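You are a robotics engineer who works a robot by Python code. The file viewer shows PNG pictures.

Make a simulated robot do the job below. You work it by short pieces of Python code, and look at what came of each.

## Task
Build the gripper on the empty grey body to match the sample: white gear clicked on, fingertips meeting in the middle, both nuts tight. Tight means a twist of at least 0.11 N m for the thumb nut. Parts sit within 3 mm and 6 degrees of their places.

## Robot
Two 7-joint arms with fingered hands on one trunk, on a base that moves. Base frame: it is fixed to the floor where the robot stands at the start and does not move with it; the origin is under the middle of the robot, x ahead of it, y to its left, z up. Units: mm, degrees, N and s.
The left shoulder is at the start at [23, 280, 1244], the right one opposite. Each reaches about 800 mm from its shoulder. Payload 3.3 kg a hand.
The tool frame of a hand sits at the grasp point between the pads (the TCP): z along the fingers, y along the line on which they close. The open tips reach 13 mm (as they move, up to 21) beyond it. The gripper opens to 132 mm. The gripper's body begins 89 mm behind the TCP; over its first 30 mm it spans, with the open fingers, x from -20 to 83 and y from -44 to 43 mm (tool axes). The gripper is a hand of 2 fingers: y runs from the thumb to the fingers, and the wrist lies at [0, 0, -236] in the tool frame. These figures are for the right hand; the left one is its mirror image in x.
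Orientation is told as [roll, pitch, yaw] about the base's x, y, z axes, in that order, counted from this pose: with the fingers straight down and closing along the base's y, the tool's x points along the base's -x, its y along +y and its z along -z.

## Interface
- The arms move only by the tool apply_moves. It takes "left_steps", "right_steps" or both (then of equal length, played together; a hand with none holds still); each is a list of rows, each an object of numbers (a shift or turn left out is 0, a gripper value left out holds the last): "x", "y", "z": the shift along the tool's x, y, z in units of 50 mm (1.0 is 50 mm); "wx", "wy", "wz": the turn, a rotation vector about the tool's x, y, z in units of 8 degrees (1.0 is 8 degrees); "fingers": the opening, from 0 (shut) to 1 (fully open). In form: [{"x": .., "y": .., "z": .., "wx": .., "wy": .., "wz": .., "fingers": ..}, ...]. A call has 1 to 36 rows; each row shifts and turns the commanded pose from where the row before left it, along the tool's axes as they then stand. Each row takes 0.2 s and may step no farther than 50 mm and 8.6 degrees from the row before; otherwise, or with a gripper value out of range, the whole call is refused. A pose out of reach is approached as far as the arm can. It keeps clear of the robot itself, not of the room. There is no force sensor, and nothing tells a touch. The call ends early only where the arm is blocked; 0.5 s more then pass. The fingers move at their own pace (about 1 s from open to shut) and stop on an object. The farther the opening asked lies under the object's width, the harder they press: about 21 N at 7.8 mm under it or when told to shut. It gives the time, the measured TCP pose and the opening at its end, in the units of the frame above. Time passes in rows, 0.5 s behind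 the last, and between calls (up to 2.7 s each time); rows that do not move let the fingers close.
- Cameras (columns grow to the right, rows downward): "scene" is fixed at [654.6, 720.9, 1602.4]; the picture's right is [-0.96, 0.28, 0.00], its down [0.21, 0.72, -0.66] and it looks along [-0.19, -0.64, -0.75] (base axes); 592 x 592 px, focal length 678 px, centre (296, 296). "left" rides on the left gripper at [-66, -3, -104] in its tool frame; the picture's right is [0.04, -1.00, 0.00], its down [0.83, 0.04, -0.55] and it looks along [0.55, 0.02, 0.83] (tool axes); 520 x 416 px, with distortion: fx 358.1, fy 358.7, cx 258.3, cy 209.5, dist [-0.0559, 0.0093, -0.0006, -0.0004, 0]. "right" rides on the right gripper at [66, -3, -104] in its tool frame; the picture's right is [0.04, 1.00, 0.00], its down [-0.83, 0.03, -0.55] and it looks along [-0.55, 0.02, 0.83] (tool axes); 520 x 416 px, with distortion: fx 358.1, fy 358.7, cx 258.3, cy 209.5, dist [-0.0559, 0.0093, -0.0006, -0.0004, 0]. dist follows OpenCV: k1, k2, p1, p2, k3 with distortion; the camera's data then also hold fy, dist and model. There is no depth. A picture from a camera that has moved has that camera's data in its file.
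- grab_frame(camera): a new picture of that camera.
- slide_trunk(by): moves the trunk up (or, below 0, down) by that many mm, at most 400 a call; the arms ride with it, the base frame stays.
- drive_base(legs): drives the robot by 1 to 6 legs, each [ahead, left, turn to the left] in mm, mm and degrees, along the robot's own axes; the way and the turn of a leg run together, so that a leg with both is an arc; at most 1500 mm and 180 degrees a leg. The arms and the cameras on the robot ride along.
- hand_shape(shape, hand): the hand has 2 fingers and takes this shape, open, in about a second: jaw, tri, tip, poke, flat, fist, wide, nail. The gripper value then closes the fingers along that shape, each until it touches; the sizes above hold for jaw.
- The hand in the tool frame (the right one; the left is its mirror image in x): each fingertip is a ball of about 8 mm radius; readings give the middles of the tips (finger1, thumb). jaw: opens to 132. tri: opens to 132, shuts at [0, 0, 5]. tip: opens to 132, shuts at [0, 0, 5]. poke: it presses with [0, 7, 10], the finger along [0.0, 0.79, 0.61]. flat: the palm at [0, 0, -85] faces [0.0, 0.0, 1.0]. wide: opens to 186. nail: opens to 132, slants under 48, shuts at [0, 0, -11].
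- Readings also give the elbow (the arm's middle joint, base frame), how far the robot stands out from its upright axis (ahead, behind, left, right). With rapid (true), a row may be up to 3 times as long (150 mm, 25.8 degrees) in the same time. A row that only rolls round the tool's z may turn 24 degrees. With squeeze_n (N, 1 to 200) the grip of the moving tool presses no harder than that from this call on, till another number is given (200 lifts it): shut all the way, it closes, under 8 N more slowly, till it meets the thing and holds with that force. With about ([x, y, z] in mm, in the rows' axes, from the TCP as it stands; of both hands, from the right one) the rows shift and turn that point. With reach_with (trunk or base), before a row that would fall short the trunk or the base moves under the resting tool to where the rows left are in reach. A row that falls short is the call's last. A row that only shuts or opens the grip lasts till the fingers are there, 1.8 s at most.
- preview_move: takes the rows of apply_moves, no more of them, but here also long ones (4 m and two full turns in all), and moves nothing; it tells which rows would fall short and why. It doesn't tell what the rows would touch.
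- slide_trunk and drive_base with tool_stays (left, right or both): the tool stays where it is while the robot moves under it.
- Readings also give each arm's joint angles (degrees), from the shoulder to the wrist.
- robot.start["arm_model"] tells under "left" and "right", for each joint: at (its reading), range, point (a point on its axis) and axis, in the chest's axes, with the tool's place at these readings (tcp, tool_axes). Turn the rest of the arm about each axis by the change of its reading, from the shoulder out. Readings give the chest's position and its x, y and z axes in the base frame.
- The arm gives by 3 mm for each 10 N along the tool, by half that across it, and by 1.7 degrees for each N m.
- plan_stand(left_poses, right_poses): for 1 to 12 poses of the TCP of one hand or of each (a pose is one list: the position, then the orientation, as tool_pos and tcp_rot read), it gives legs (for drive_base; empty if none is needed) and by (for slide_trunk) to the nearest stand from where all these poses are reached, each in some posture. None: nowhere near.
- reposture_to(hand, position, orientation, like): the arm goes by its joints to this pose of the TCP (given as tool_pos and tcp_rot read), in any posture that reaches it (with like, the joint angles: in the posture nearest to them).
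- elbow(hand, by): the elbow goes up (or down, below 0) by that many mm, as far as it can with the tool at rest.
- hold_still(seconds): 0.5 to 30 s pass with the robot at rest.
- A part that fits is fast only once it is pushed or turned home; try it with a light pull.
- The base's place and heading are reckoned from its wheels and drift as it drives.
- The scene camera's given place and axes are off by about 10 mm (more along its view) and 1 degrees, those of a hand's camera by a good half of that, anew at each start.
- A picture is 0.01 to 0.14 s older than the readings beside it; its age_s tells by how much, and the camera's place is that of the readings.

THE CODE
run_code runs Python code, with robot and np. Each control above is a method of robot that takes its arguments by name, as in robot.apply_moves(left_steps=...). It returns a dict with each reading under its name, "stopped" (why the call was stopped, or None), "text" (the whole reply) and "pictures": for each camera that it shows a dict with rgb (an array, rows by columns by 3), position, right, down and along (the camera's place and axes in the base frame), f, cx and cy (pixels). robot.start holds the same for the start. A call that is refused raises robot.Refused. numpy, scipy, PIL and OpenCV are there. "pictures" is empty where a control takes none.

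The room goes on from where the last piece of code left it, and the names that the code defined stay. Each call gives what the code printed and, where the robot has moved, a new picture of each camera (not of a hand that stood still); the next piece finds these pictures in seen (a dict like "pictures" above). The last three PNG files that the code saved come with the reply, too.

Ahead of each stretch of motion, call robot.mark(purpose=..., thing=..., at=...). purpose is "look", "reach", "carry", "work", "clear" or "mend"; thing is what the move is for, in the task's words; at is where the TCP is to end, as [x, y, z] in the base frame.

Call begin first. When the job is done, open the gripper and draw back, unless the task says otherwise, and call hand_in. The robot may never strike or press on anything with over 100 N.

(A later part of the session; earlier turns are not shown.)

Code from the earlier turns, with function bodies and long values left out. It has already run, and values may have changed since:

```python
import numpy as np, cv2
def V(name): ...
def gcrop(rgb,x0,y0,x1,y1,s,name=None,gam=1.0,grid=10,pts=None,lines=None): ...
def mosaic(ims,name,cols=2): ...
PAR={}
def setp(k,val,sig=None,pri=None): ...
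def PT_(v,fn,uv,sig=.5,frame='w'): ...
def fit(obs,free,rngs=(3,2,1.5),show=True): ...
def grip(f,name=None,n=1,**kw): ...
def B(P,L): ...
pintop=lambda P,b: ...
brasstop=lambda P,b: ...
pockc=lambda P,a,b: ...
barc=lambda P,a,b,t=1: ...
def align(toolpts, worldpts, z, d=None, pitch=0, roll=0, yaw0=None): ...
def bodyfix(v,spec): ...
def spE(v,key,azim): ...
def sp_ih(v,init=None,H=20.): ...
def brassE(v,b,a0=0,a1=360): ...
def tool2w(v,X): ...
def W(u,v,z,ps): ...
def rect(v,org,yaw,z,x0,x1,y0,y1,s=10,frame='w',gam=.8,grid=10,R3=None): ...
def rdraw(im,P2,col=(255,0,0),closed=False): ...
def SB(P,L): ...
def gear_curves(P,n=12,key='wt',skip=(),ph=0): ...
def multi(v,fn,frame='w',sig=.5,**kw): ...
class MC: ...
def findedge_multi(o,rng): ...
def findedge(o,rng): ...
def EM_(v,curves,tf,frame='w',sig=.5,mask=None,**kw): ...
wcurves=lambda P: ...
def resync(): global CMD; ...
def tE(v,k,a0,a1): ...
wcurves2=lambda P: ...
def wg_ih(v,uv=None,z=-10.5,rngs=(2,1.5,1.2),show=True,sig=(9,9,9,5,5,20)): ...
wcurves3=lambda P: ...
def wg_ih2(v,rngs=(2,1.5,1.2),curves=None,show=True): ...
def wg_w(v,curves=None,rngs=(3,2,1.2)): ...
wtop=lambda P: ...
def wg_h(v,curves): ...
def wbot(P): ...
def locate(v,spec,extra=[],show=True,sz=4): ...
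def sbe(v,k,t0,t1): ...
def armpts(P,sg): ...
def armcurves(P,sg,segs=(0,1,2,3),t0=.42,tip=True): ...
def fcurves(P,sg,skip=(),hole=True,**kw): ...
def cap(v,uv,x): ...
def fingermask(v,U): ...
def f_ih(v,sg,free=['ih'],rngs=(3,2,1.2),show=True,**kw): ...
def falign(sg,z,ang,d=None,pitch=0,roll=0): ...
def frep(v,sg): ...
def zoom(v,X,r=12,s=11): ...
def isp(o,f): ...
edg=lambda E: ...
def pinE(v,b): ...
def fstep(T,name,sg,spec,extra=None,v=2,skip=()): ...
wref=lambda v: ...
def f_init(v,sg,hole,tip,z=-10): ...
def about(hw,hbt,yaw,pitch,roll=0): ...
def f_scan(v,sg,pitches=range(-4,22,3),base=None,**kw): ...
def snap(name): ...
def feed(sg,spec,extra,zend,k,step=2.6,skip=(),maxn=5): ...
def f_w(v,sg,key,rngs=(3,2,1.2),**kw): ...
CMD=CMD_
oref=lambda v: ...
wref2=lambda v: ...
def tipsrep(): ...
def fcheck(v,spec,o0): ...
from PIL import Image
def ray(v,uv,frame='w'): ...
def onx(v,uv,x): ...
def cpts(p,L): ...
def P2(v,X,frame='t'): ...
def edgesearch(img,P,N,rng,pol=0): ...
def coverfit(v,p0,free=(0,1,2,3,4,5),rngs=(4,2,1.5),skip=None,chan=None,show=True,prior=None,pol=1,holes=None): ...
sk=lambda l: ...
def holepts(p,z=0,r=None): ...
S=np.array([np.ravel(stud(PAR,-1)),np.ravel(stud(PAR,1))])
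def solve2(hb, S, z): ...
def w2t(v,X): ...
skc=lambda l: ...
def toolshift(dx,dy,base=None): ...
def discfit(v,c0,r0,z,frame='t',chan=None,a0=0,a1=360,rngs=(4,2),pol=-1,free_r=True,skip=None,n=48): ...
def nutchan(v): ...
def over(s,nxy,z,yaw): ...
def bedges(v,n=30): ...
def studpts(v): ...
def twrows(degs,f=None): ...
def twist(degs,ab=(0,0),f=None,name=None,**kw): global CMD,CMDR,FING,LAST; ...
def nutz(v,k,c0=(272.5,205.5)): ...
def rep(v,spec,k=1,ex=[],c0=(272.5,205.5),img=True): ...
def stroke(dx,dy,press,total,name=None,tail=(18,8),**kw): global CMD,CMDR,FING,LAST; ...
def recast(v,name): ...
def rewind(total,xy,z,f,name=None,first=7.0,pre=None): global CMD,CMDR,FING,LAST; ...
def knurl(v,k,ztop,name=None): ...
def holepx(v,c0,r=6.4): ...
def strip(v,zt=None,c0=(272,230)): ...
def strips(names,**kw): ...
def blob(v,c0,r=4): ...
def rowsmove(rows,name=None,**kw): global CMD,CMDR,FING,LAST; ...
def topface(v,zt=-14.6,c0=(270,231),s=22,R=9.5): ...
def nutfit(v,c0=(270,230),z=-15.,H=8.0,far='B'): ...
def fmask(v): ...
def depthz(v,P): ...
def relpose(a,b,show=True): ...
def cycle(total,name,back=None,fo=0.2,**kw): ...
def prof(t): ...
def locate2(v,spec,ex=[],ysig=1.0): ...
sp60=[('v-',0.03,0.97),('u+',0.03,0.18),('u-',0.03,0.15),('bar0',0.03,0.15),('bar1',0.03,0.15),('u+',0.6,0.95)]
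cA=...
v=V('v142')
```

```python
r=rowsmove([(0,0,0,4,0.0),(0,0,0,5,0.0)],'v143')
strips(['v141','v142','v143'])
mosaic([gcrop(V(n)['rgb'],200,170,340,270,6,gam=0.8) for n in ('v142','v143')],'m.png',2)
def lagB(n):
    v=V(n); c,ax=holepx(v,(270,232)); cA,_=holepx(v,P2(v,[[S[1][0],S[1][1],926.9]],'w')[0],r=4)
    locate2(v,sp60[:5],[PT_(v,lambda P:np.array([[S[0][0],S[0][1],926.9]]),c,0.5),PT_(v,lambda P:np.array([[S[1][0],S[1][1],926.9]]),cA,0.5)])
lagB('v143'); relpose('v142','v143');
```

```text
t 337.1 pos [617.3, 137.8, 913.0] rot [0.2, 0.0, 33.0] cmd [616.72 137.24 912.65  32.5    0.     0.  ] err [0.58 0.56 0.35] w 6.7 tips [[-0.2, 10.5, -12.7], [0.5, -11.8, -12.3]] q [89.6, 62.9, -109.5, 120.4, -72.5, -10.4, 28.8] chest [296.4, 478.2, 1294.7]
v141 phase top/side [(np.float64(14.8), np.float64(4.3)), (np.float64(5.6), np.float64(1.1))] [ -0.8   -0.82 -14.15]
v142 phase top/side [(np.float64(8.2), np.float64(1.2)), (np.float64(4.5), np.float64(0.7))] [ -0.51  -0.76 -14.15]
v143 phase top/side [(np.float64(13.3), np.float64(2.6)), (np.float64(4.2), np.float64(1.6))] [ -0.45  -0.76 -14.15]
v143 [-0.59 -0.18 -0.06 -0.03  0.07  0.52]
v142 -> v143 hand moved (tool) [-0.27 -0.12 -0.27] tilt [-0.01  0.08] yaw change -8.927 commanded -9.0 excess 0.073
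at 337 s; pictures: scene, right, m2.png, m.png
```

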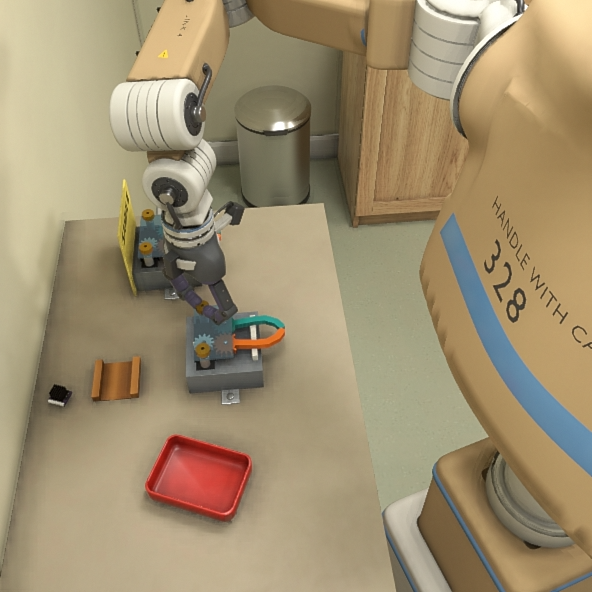

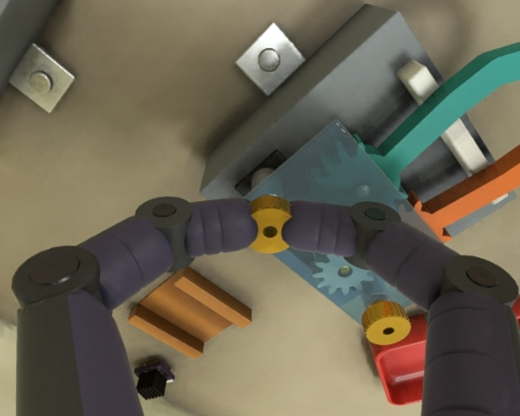

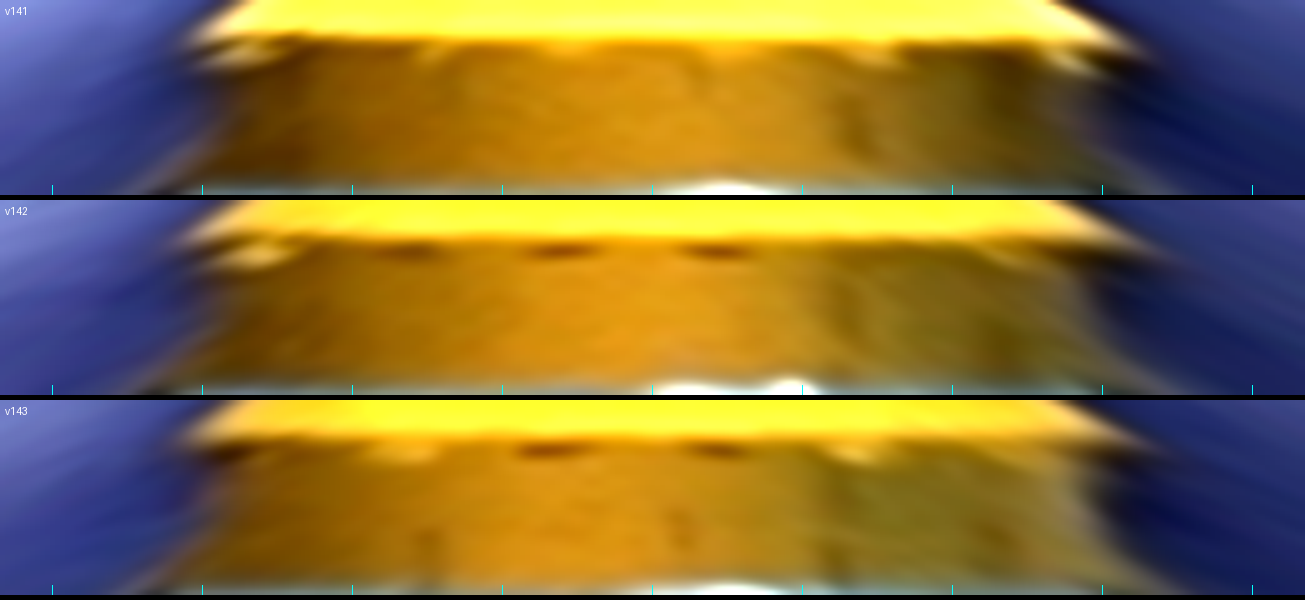

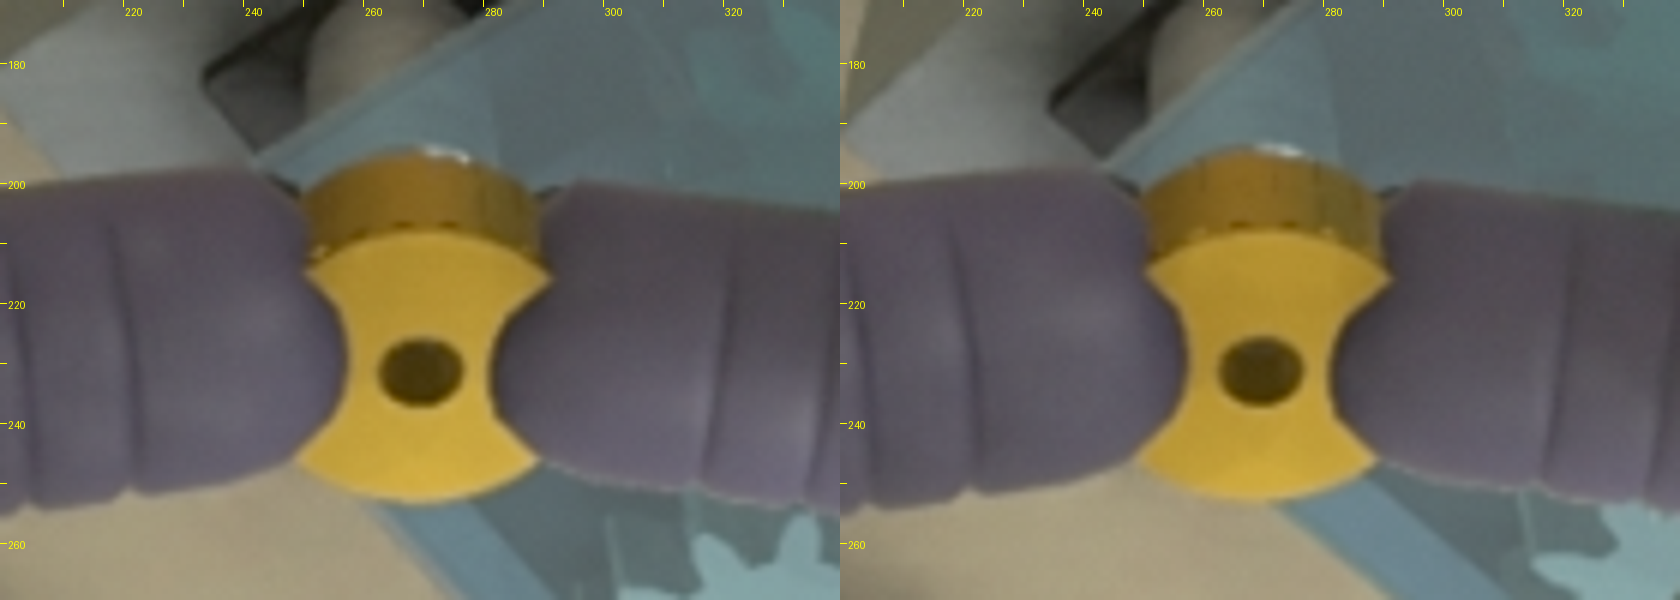

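```python
r=rowsmove([(0,0,0,5,0.0),(0,0,0,7,0.0)],'v144')
strips(['v142','v143','v144'])
mosaic([gcrop(V(n)['rgb'],200,170,340,270,6,gam=0.8) for n in ('v143','v144')],'m.png',2)
sp60=[('v-',0.03,0.9),('u-',0.03,0.15),('u-',0.75,0.97),('bar0',0.03,0.15),('bar1',0.03,0.15)]
lagB('v144'); relpose('v143','v144');
```

```text
t 337.9 pos [617.7, 137.7, 913.1] rot [0.4, 0.1, 20.9] cmd [616.72 137.24 912.65  20.5    0.     0.  ] err [0.98 0.46 0.45] w 6.5 tips [[0.5, 10.2, -10.9], [0.5, -11.8, -12.3]] q [89.5, 62.9, -109.9, 119.9, -71.8, -10.4, 40.4] chest [295.4, 478.7, 1298.5]
v142 phase top/side [(np.float64(8.2), np.float64(1.2)), (np.float64(4.5), np.float64(0.7))] [ -0.51  -0.76 -14.15]
v143 phase top/side [(np.float64(13.3), np.float64(2.6)), (np.float64(4.2), np.float64(1.6))] [ -0.45  -0.76 -14.15]
v144 phase top/side [(np.float64(13.2), np.float64(3.4)), (np.float64(4.1), np.float64(1.5))] [ -0.3   -0.73 -14.15]
v144 [-0.43 -0.03 -0.02 -0.06  0.03  0.4 ]
v143 -> v144 hand moved (tool) [-0.25 -0.03 -0.48] tilt [-0.02 -0.04] yaw change -11.855 commanded -12.0 excess 0.145
at 338 s; pictures: scene, right, m2.png, m.png
```

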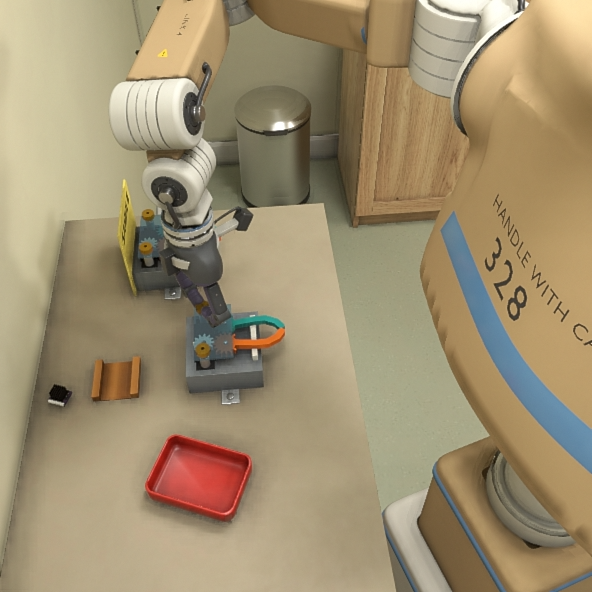

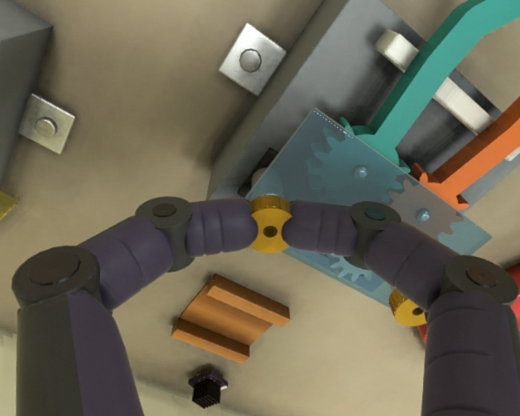

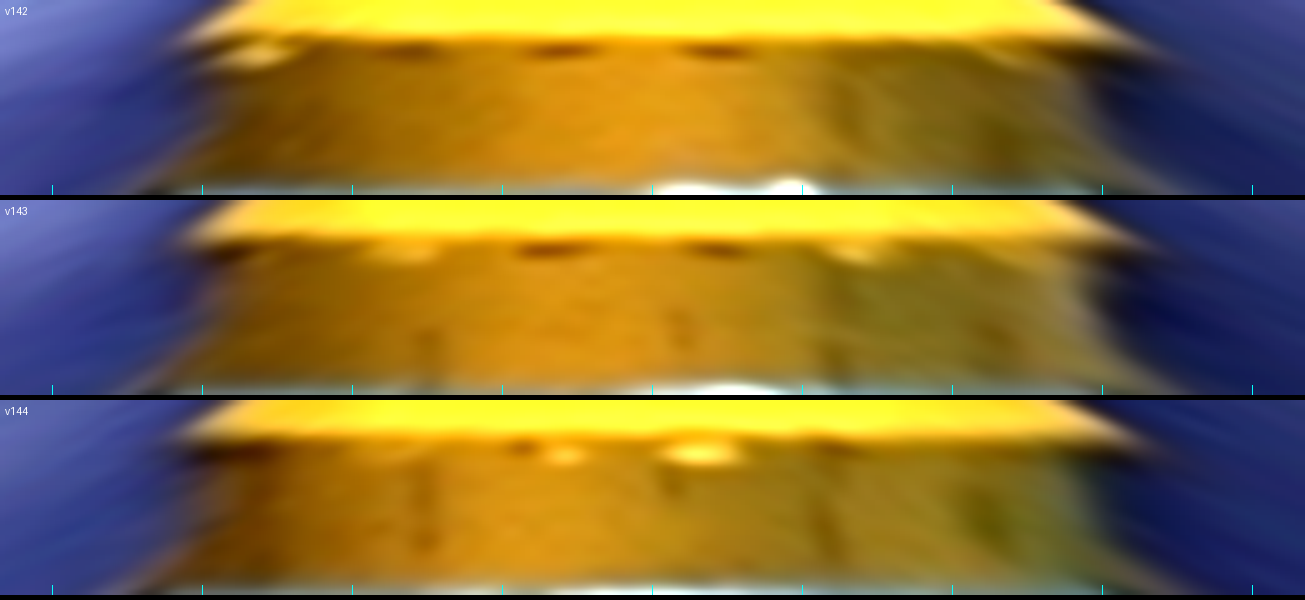

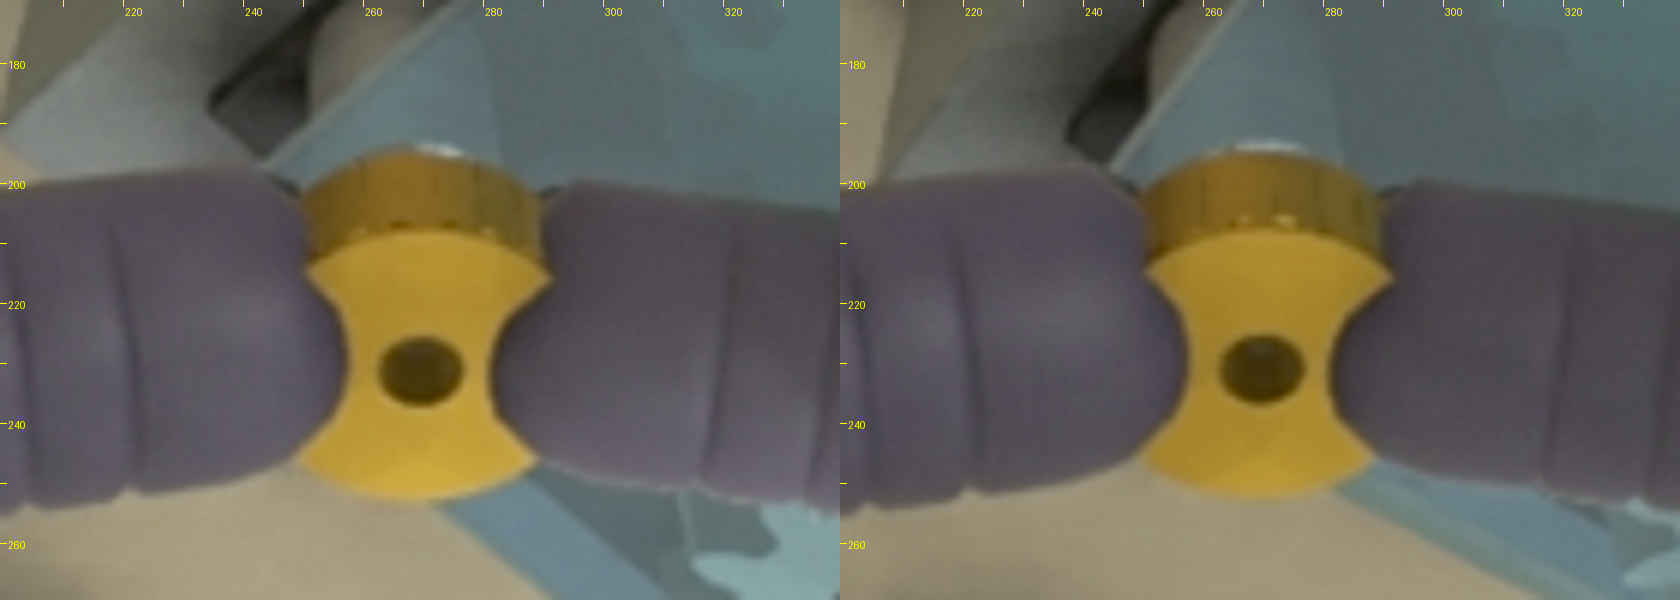

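```python
r=rowsmove([(0,0,0,5,0.0),(0,0,0,8,0.0),(0,0,0,6,0.0)],'v145')
strips(['v143','v144','v145'])
mosaic([gcrop(V(n)['rgb'],200,170,340,270,6,gam=0.8) for n in ('v144','v145')],'m.png',2)
relpose('v144','v145');
```

```text
t 338.8 pos [617.7, 137.8, 913.2] rot [0.3, 0.1, 2.0] cmd [616.72 137.24 912.65   1.5    0.     0.  ] err [0.98 0.56 0.55] w 6.5 tips [[0.5, 10.2, -10.9], [0.5, -11.8, -12.3]] q [88.2, 63.2, -108.2, 120.0, -72.6, -10.7, 59.2] chest [295.8, 479.0, 1298.5]
v143 phase top/side [(np.float64(13.3), np.float64(2.6)), (np.float64(4.2), np.float64(1.6))] [ -0.45  -0.76 -14.15]
v144 phase top/side [(np.float64(13.2), np.float64(3.4)), (np.float64(4.1), np.float64(1.5))] [ -0.3   -0.73 -14.15]
v145 phase top/side [(np.float64(11.5), np.float64(2.1)), (np.float64(8.1), np.float64(0.0))] [ -0.29  -0.71 -14.15]
v144 -> v145 hand moved (tool) [-0.17  0.1  -0.46] tilt [0.37 0.22] yaw change -19.001 commanded -19.0 excess -0.001
at 339 s; pictures: scene, right, m2.png, m.png
```

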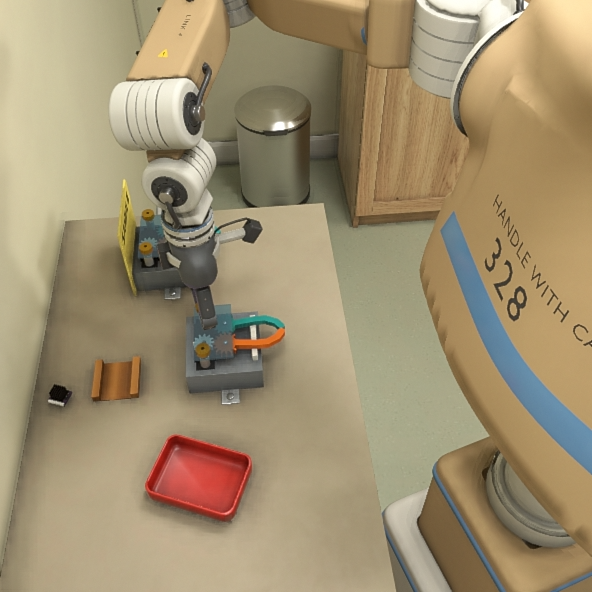

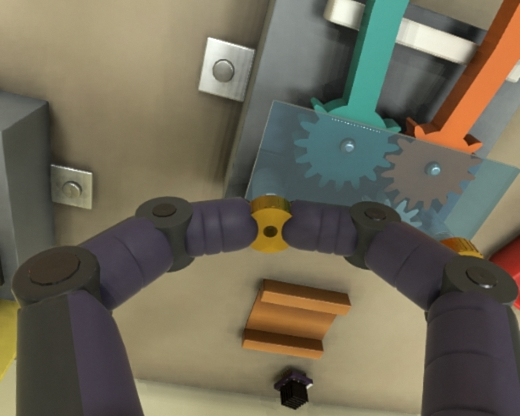

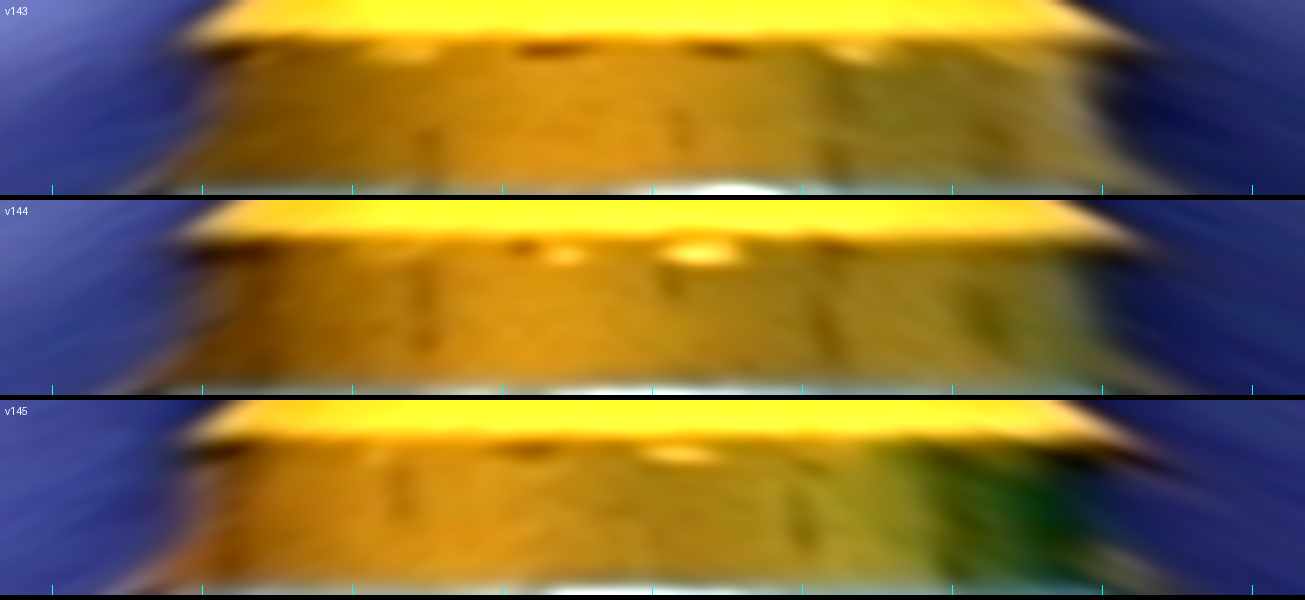

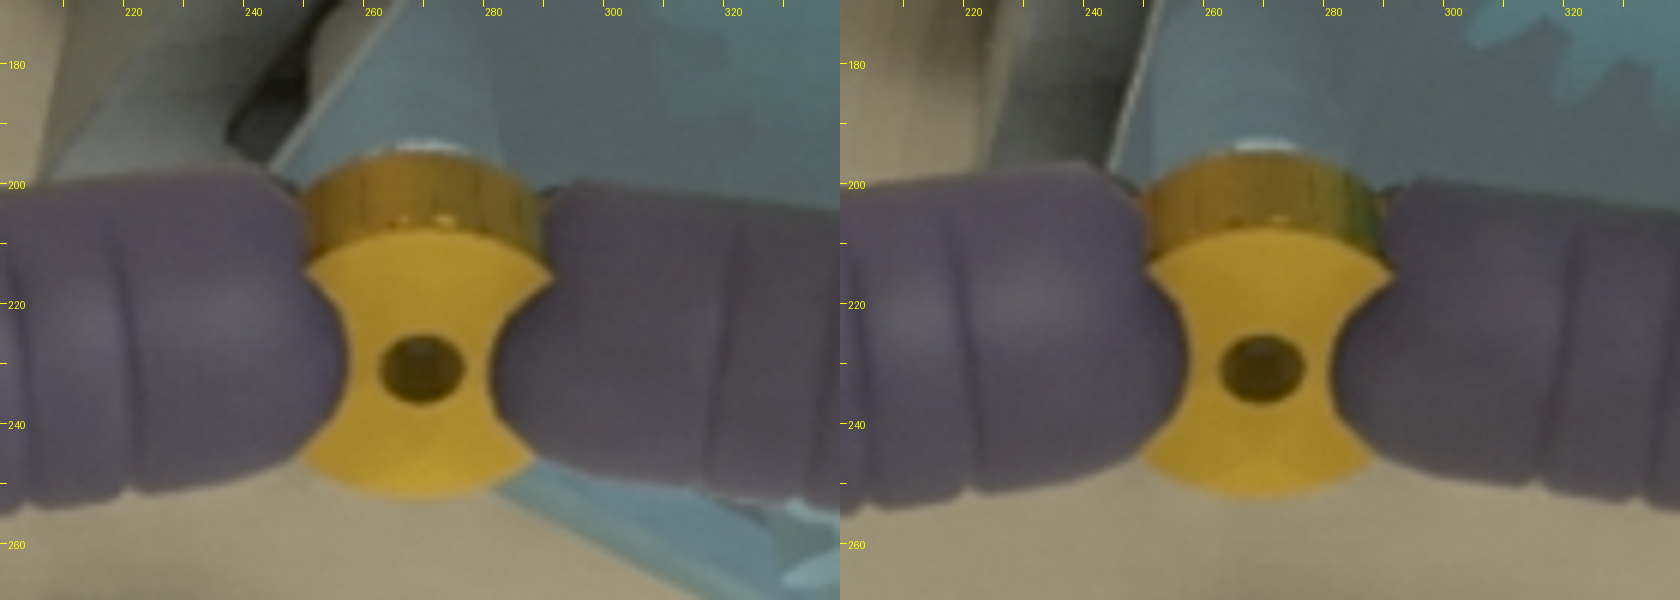

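```python
strips(['v142','v143','v144','v145'])
Image.fromarray(V('v145')['rgb']).resize((1040,832),Image.BICUBIC).save('m1.png')
```

```text
v142 phase top/side [(np.float64(8.2), np.float64(1.2)), (np.float64(4.5), np.float64(0.7))] [ -0.51  -0.76 -14.15]
v143 phase top/side [(np.float64(13.3), np.float64(2.6)), (np.float64(4.2), np.float64(1.6))] [ -0.45  -0.76 -14.15]
v144 phase top/side [(np.float64(13.2), np.float64(3.4)), (np.float64(4.1), np.float64(1.5))] [ -0.3   -0.73 -14.15]
v145 phase top/side [(np.float64(11.5), np.float64(2.1)), (np.float64(8.1), np.float64(0.0))] [ -0.29  -0.71 -14.15]
at 339 s; pictures: m2.png, m1.png
```

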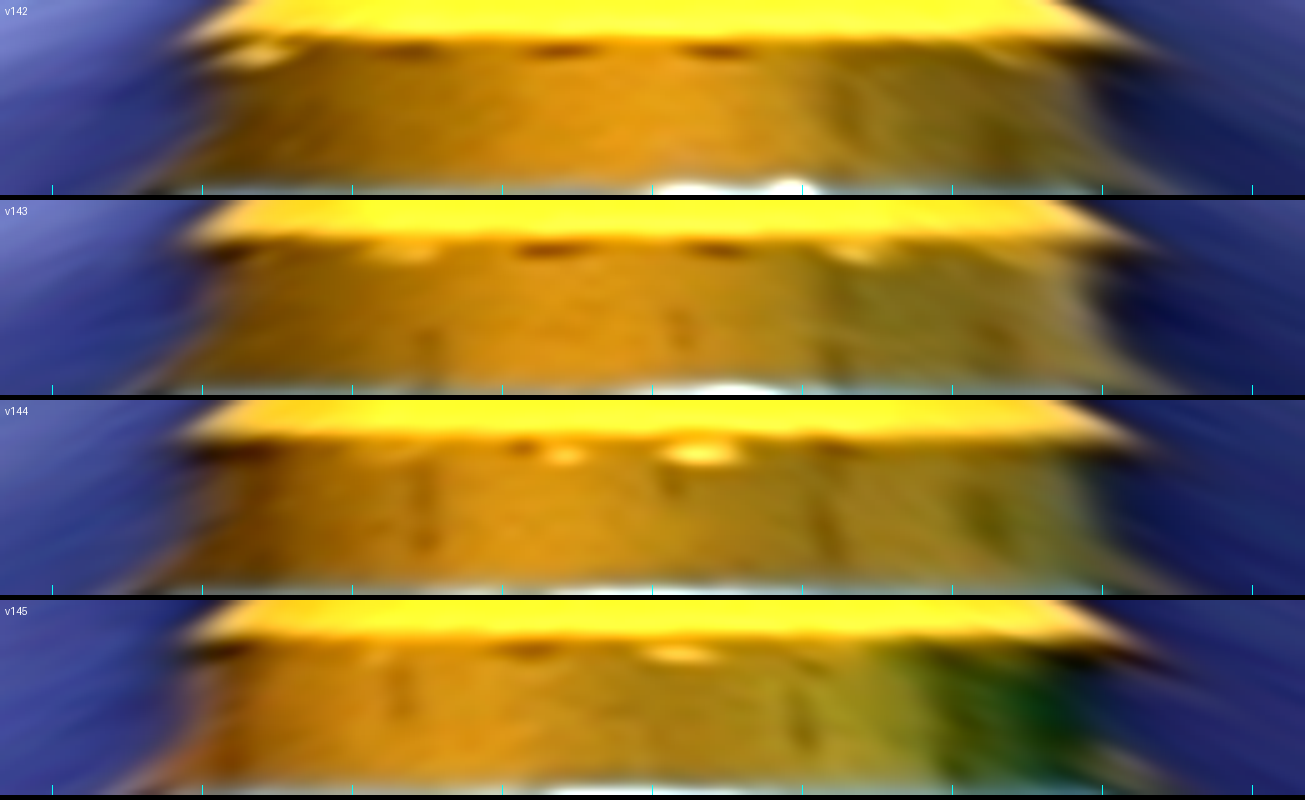

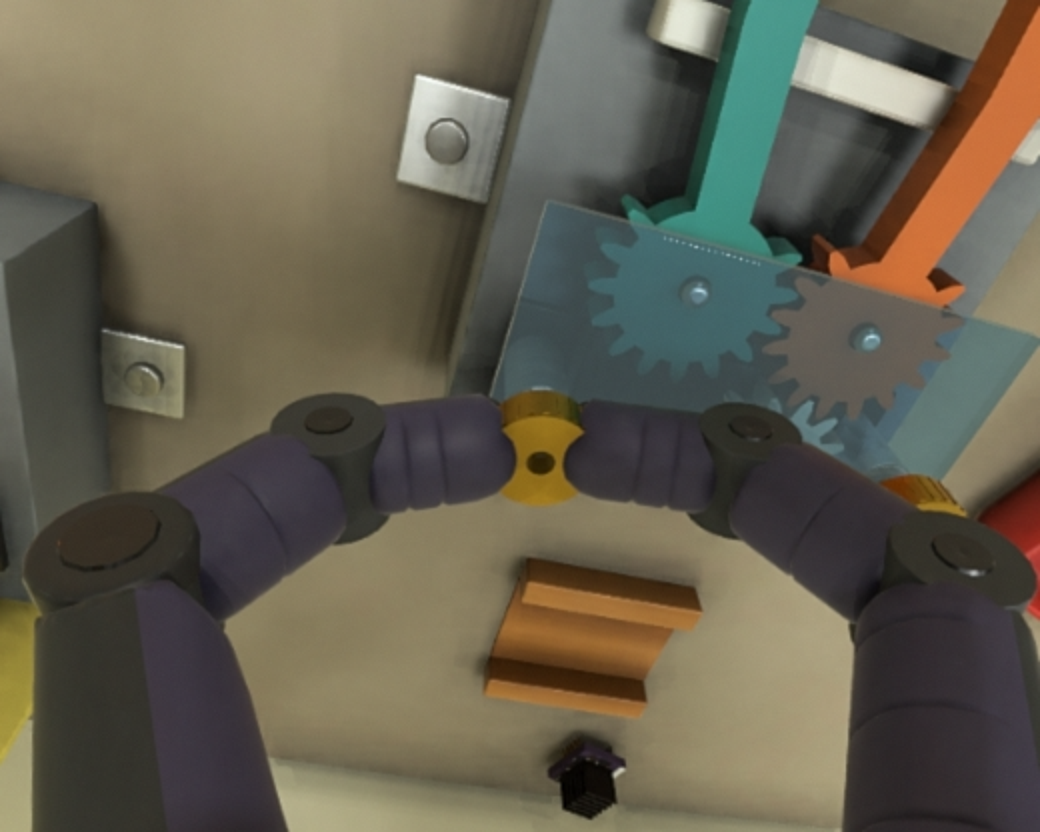

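```python
robot.mark(purpose='work',thing='thumb nut (near stud): tighten',at=[616.7,137.2,912.7])
r=twist([6,4],f=0.0,name='v146')
strips(['v143','v144','v145','v146'])
relpose('v145','v146')
print(r['right_tcp_rot'],CMD)
Image.fromarray(V('v146')['rgb']).resize((1040,832),Image.BICUBIC).save('m1.png')
```

```text
t 339.5 pos [617.8, 137.8, 913.2] rot [0.1, -0.1, -8.0] cmd [616.72 137.24 912.65  -8.5    0.     0.  ] err [1.08 0.56 0.55] w 6.3 tips [[0.5, 10.2, -10.9], [0.5, -11.8, -12.3]] q [87.5, 63.3, -107.3, 120.3, -73.1, -11.2, 69.4] chest [296.8, 479.3, 1296.9]
v143 phase top/side [(np.float64(13.3), np.float64(2.6)), (np.float64(4.2), np.float64(1.6))] [ -0.45  -0.76 -14.15]
v144 phase top/side [(np.float64(13.2), np.float64(3.4)), (np.float64(4.1), np.float64(1.5))] [ -0.3   -0.73 -14.15]
v145 phase top/side [(np.float64(11.5), np.float64(2.1)), (np.float64(8.1), np.float64(0.0))] [ -0.29  -0.71 -14.15]
v146 phase top/side [(np.float64(9.6), np.float64(3.9)), (np.float64(7.8), np.float64(1.3))] [ -0.33  -0.65 -14.15]
v145 -> v146 hand moved (tool) [-0.02 -0.11 -0.33] tilt [0.2  0.01] yaw change -9.88 commanded -10.0 excess 0.12
[0.1, -0.1, -8.0] [616.72 137.24 912.65  -8.5    0.     0.  ]
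at 339 s; pictures: scene, right, m2.png, m1.png
```

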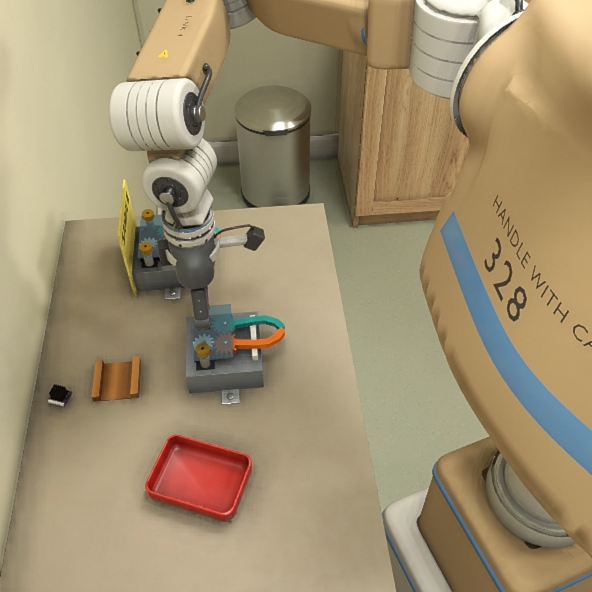

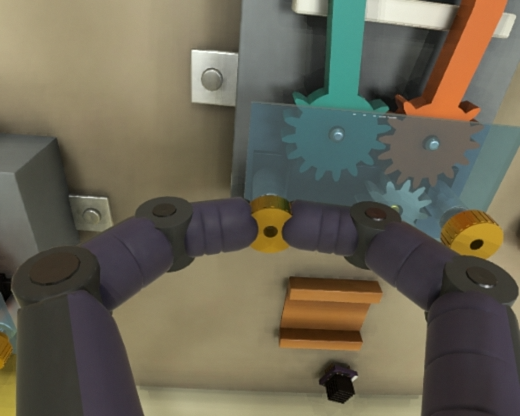

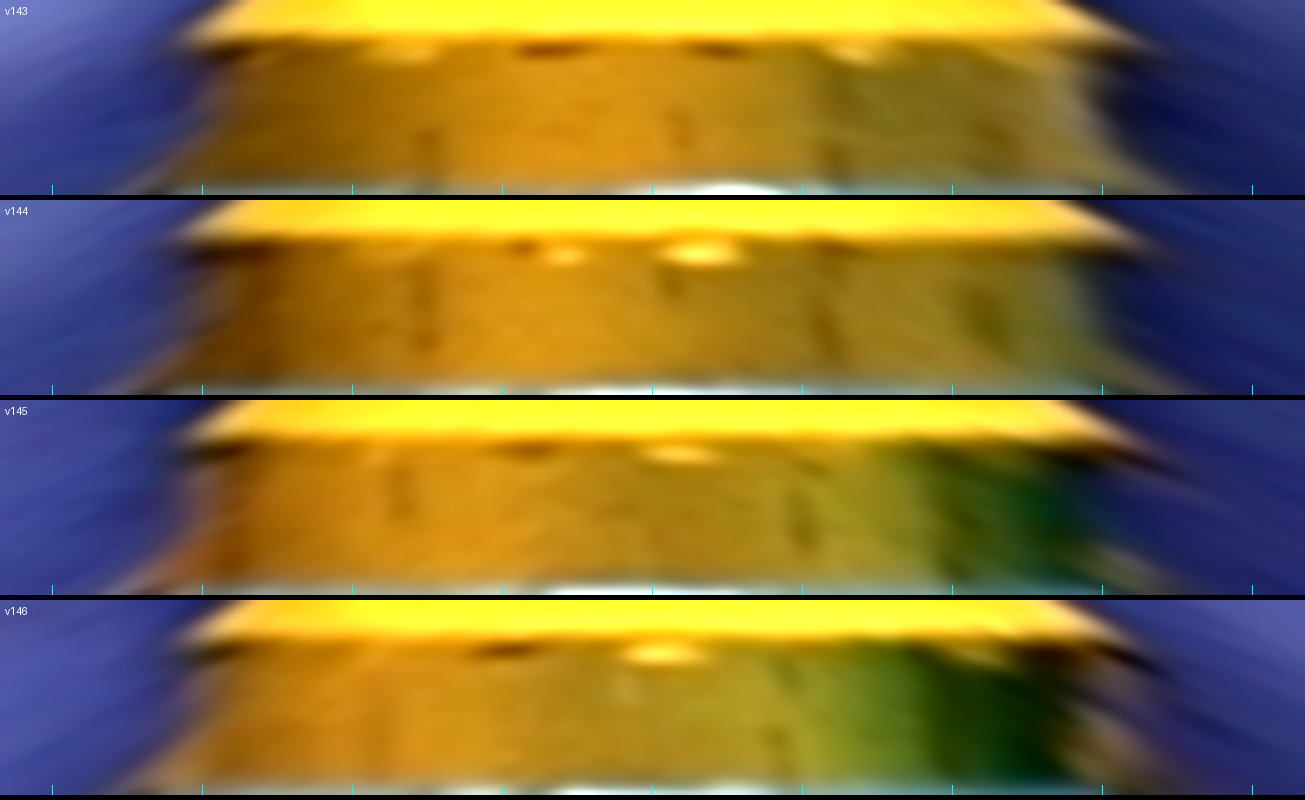

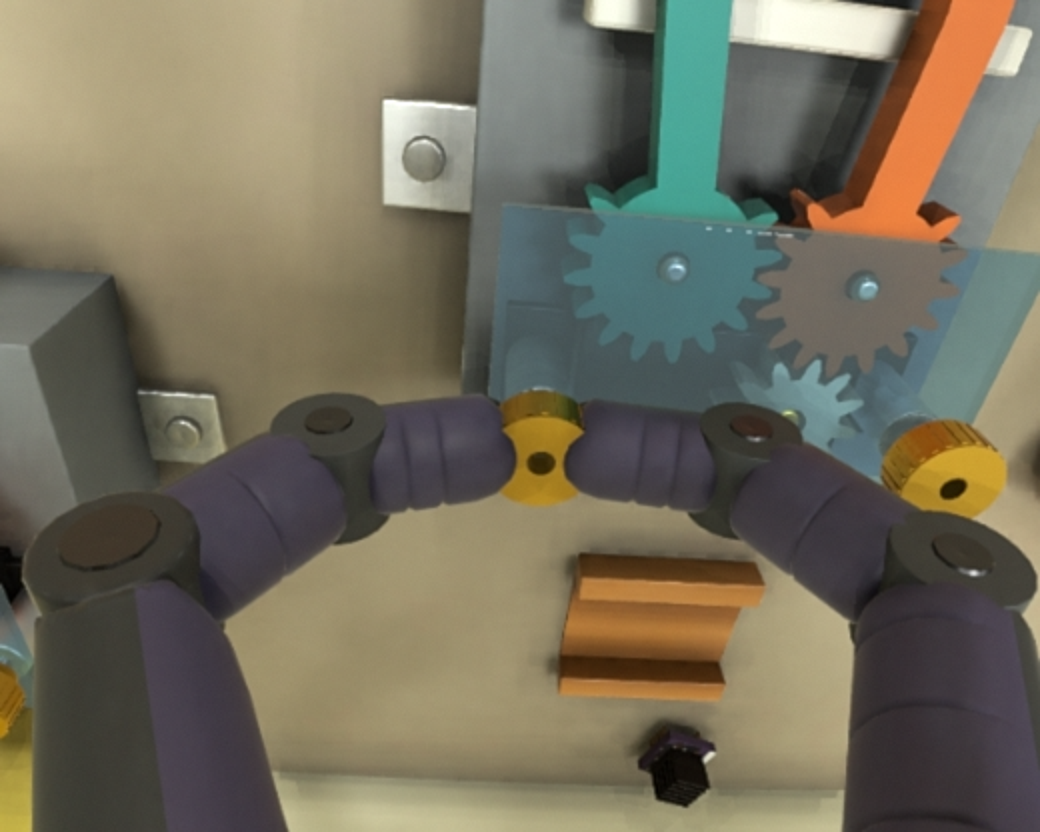

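```python
r=twist([6,5],f=0.0,name='v147')
strips(['v144','v145','v146','v147'])
relpose('v146','v147')
print(r['right_tcp_rot'],CMD)
```

```text
t 340.3 pos [617.8, 137.8, 913.4] rot [0.2, 0.2, -19.1] cmd [616.72 137.24 912.65 -19.5    0.     0.  ] err [1.08 0.56 0.75] w 6.2 tips [[0.5, 10.2, -10.9], [0.5, -11.8, -12.3]] q [90.5, 63.2, -110.3, 120.7, -72.1, -10.2, 80.9] chest [295.7, 479.3, 1293.7]
v144 phase top/side [(np.float64(13.2), np.float64(3.4)), (np.float64(4.1), np.float64(1.5))] [ -0.3   -0.73 -14.15]
v145 phase top/side [(np.float64(11.5), np.float64(2.1)), (np.float64(8.1), np.float64(0.0))] [ -0.29  -0.71 -14.15]
v146 phase top/side [(np.float64(9.6), np.float64(3.9)), (np.float64(7.8), np.float64(1.3))] [ -0.33  -0.65 -14.15]
v147 phase top/side [(np.float64(7.2), np.float64(7.0)), (np.float64(7.1), np.float64(1.5))] [ -0.27  -0.63 -14.15]
v146 -> v147 hand moved (tool) [-0.06  0.1  -0.26] tilt [-0.03  0.04] yaw change -11.148 commanded -11.0 excess -0.148
[0.2, 0.2, -19.1] [616.72 137.24 912.65 -19.5    0.     0.  ]
at 340 s; pictures: scene, right, m2.png
```

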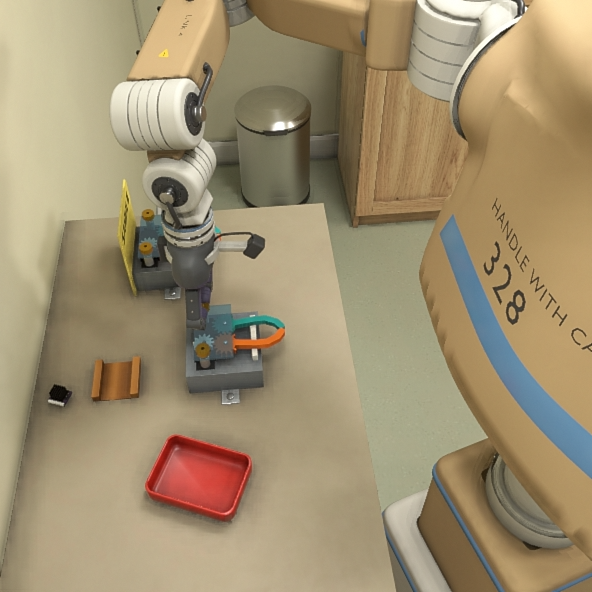

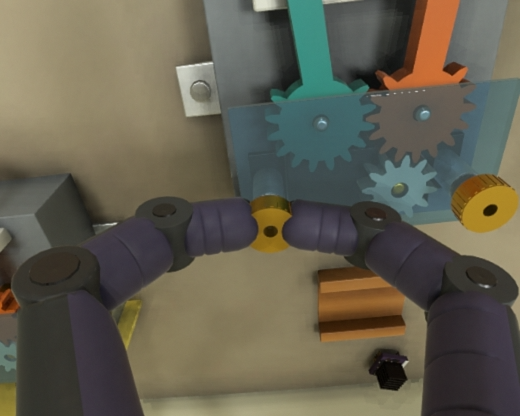

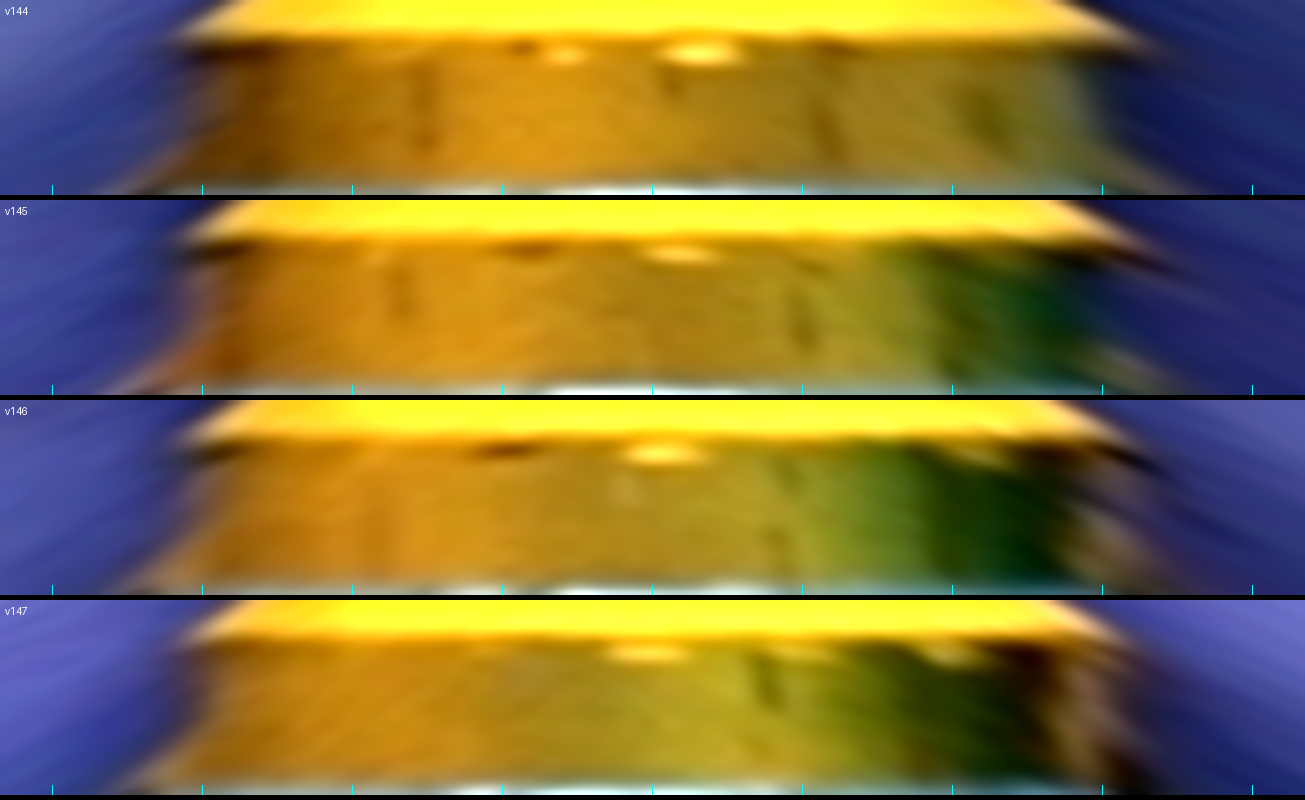

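```python
r=twist([7,7,7,4],f=0.0,name='v148')
strips(['v145','v146','v147','v148'])
relpose('v147','v148')
print(r['right_tcp_rot'],CMD)
```

```text
t 341.4 pos [618.2, 138.0, 913.3] rot [0.0, 0.2, -43.9] cmd [616.72 137.24 912.65 -44.5    0.     0.  ] err [1.48 0.76 0.65] w 6.2 tips [[0.5, 10.2, -10.9], [0.8, -12.4, -12.2]] q [88.8, 63.2, -107.9, 120.5, -73.3, -10.4, 105.7] chest [295.6, 478.8, 1293.8]
v145 phase top/side [(np.float64(11.5), np.float64(2.1)), (np.float64(8.1), np.float64(0.0))] [ -0.29  -0.71 -14.15]
v146 phase top/side [(np.float64(9.6), np.float64(3.9)), (np.float64(7.8), np.float64(1.3))] [ -0.33  -0.65 -14.15]
v147 phase top/side [(np.float64(7.2), np.float64(7.0)), (np.float64(7.1), np.float64(1.5))] [ -0.27  -0.63 -14.15]
v148 phase top/side [(np.float64(2.8), np.float64(6.8)), (np.float64(13.9), np.float64(1.3))] [ -0.25  -0.79 -14.15]
v147 -> v148 hand moved (tool) [-0.18  0.43 -0.53] tilt [0.95 0.4 ] yaw change -24.78 commanded -25.0 excess 0.22
[0.0, 0.2, -43.9] [616.72 137.24 912.65 -44.5    0.     0.  ]
at 341 s; pictures: scene, right, m2.png
```

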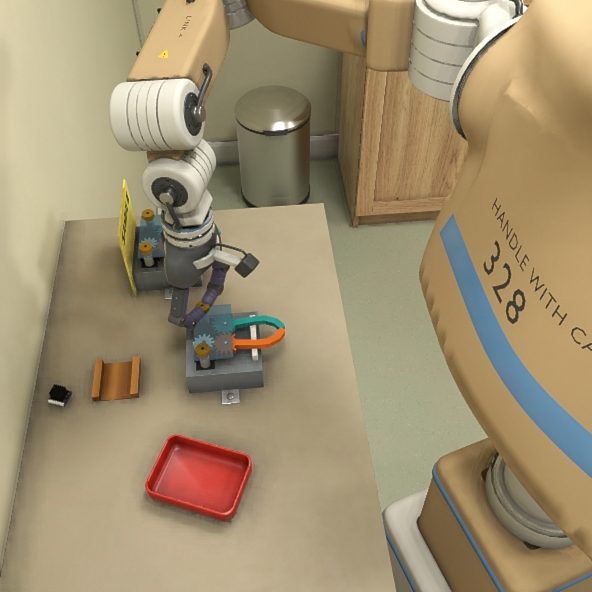

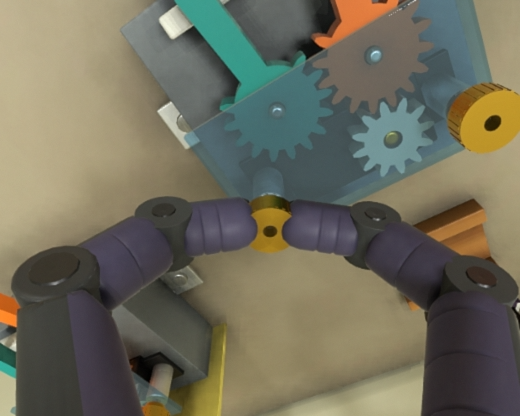

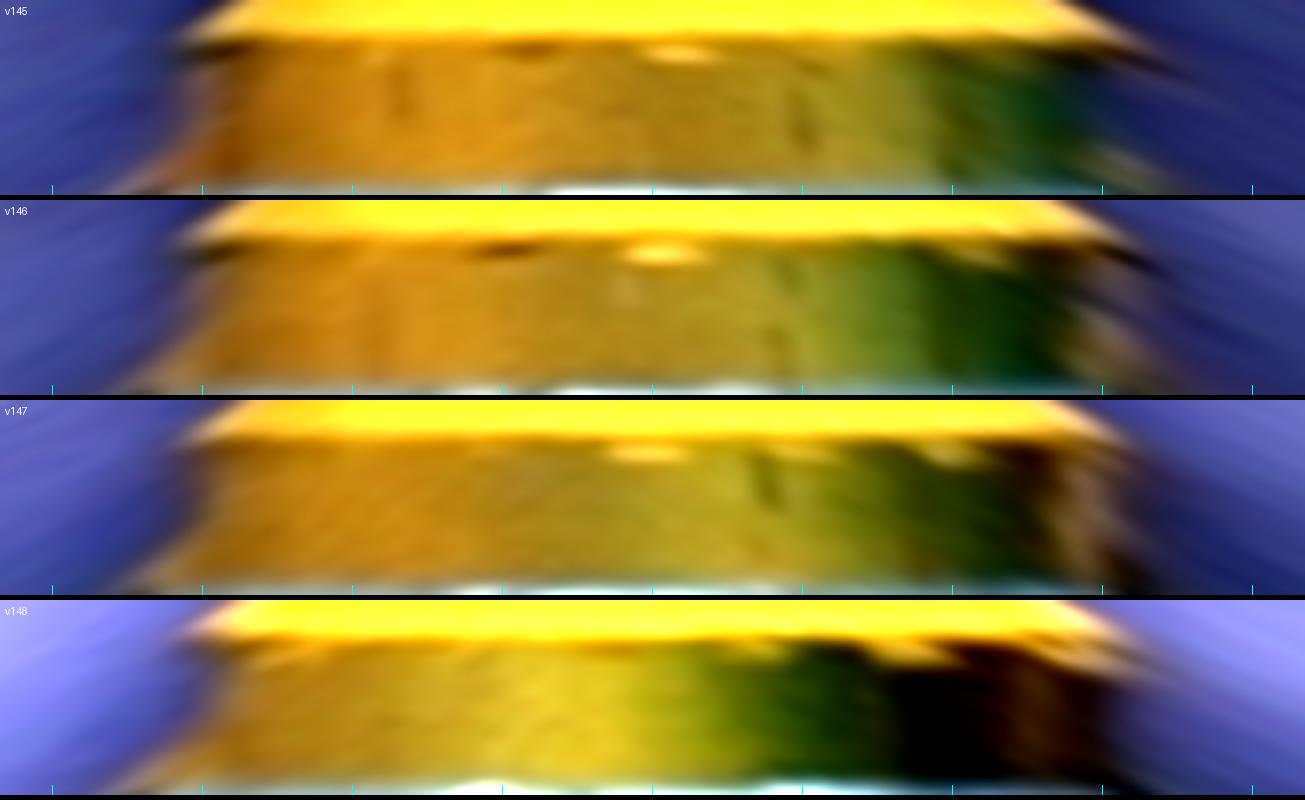

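```python
r=twist([7,7,7,4],f=0.0,name='v149')
strips(['v146','v147','v148','v149'])
relpose('v148','v149')
print(r['right_tcp_rot'],CMD)
gcrop(V('v149')['rgb'],190,160,350,290,7,'m1.png',gam=0.8)
```

```text
t 342.6 pos [617.0, 139.9, 914.2] rot [0.2, 0.1, -69.2] cmd [616.72 137.24 912.65 -69.5    0.     0.  ] err [0.28 2.66 1.55] w 6.2 tips [[0.5, 10.2, -10.9], [0.2, -12.1, -12.1]] q [87.1, 63.2, -105.7, 120.6, -74.3, -10.9, 131.2] chest [295.7, 479.8, 1293.6]
v146 phase top/side [(np.float64(9.6), np.float64(3.9)), (np.float64(7.8), np.float64(1.3))] [ -0.33  -0.65 -14.15]
v147 phase top/side [(np.float64(7.2), np.float64(7.0)), (np.float64(7.1), np.float64(1.5))] [ -0.27  -0.63 -14.15]
v148 phase top/side [(np.float64(2.8), np.float64(6.8)), (np.float64(13.9), np.float64(1.3))] [ -0.25  -0.79 -14.15]
v149 phase top/side [(np.float64(14.2), np.float64(5.3)), (np.float64(12.5), np.float64(1.0))] [ -2.46  -0.99 -14.15]
v148 -> v149 hand moved (tool) [1.82 1.45 0.56] tilt [-0.82 -0.03] yaw change -23.999 commanded -25.0 excess 1.001
[0.2, 0.1, -69.2] [616.72 137.24 912.65 -69.5    0.     0.  ]
at 343 s; pictures: scene, right, m2.png, m1.png
```

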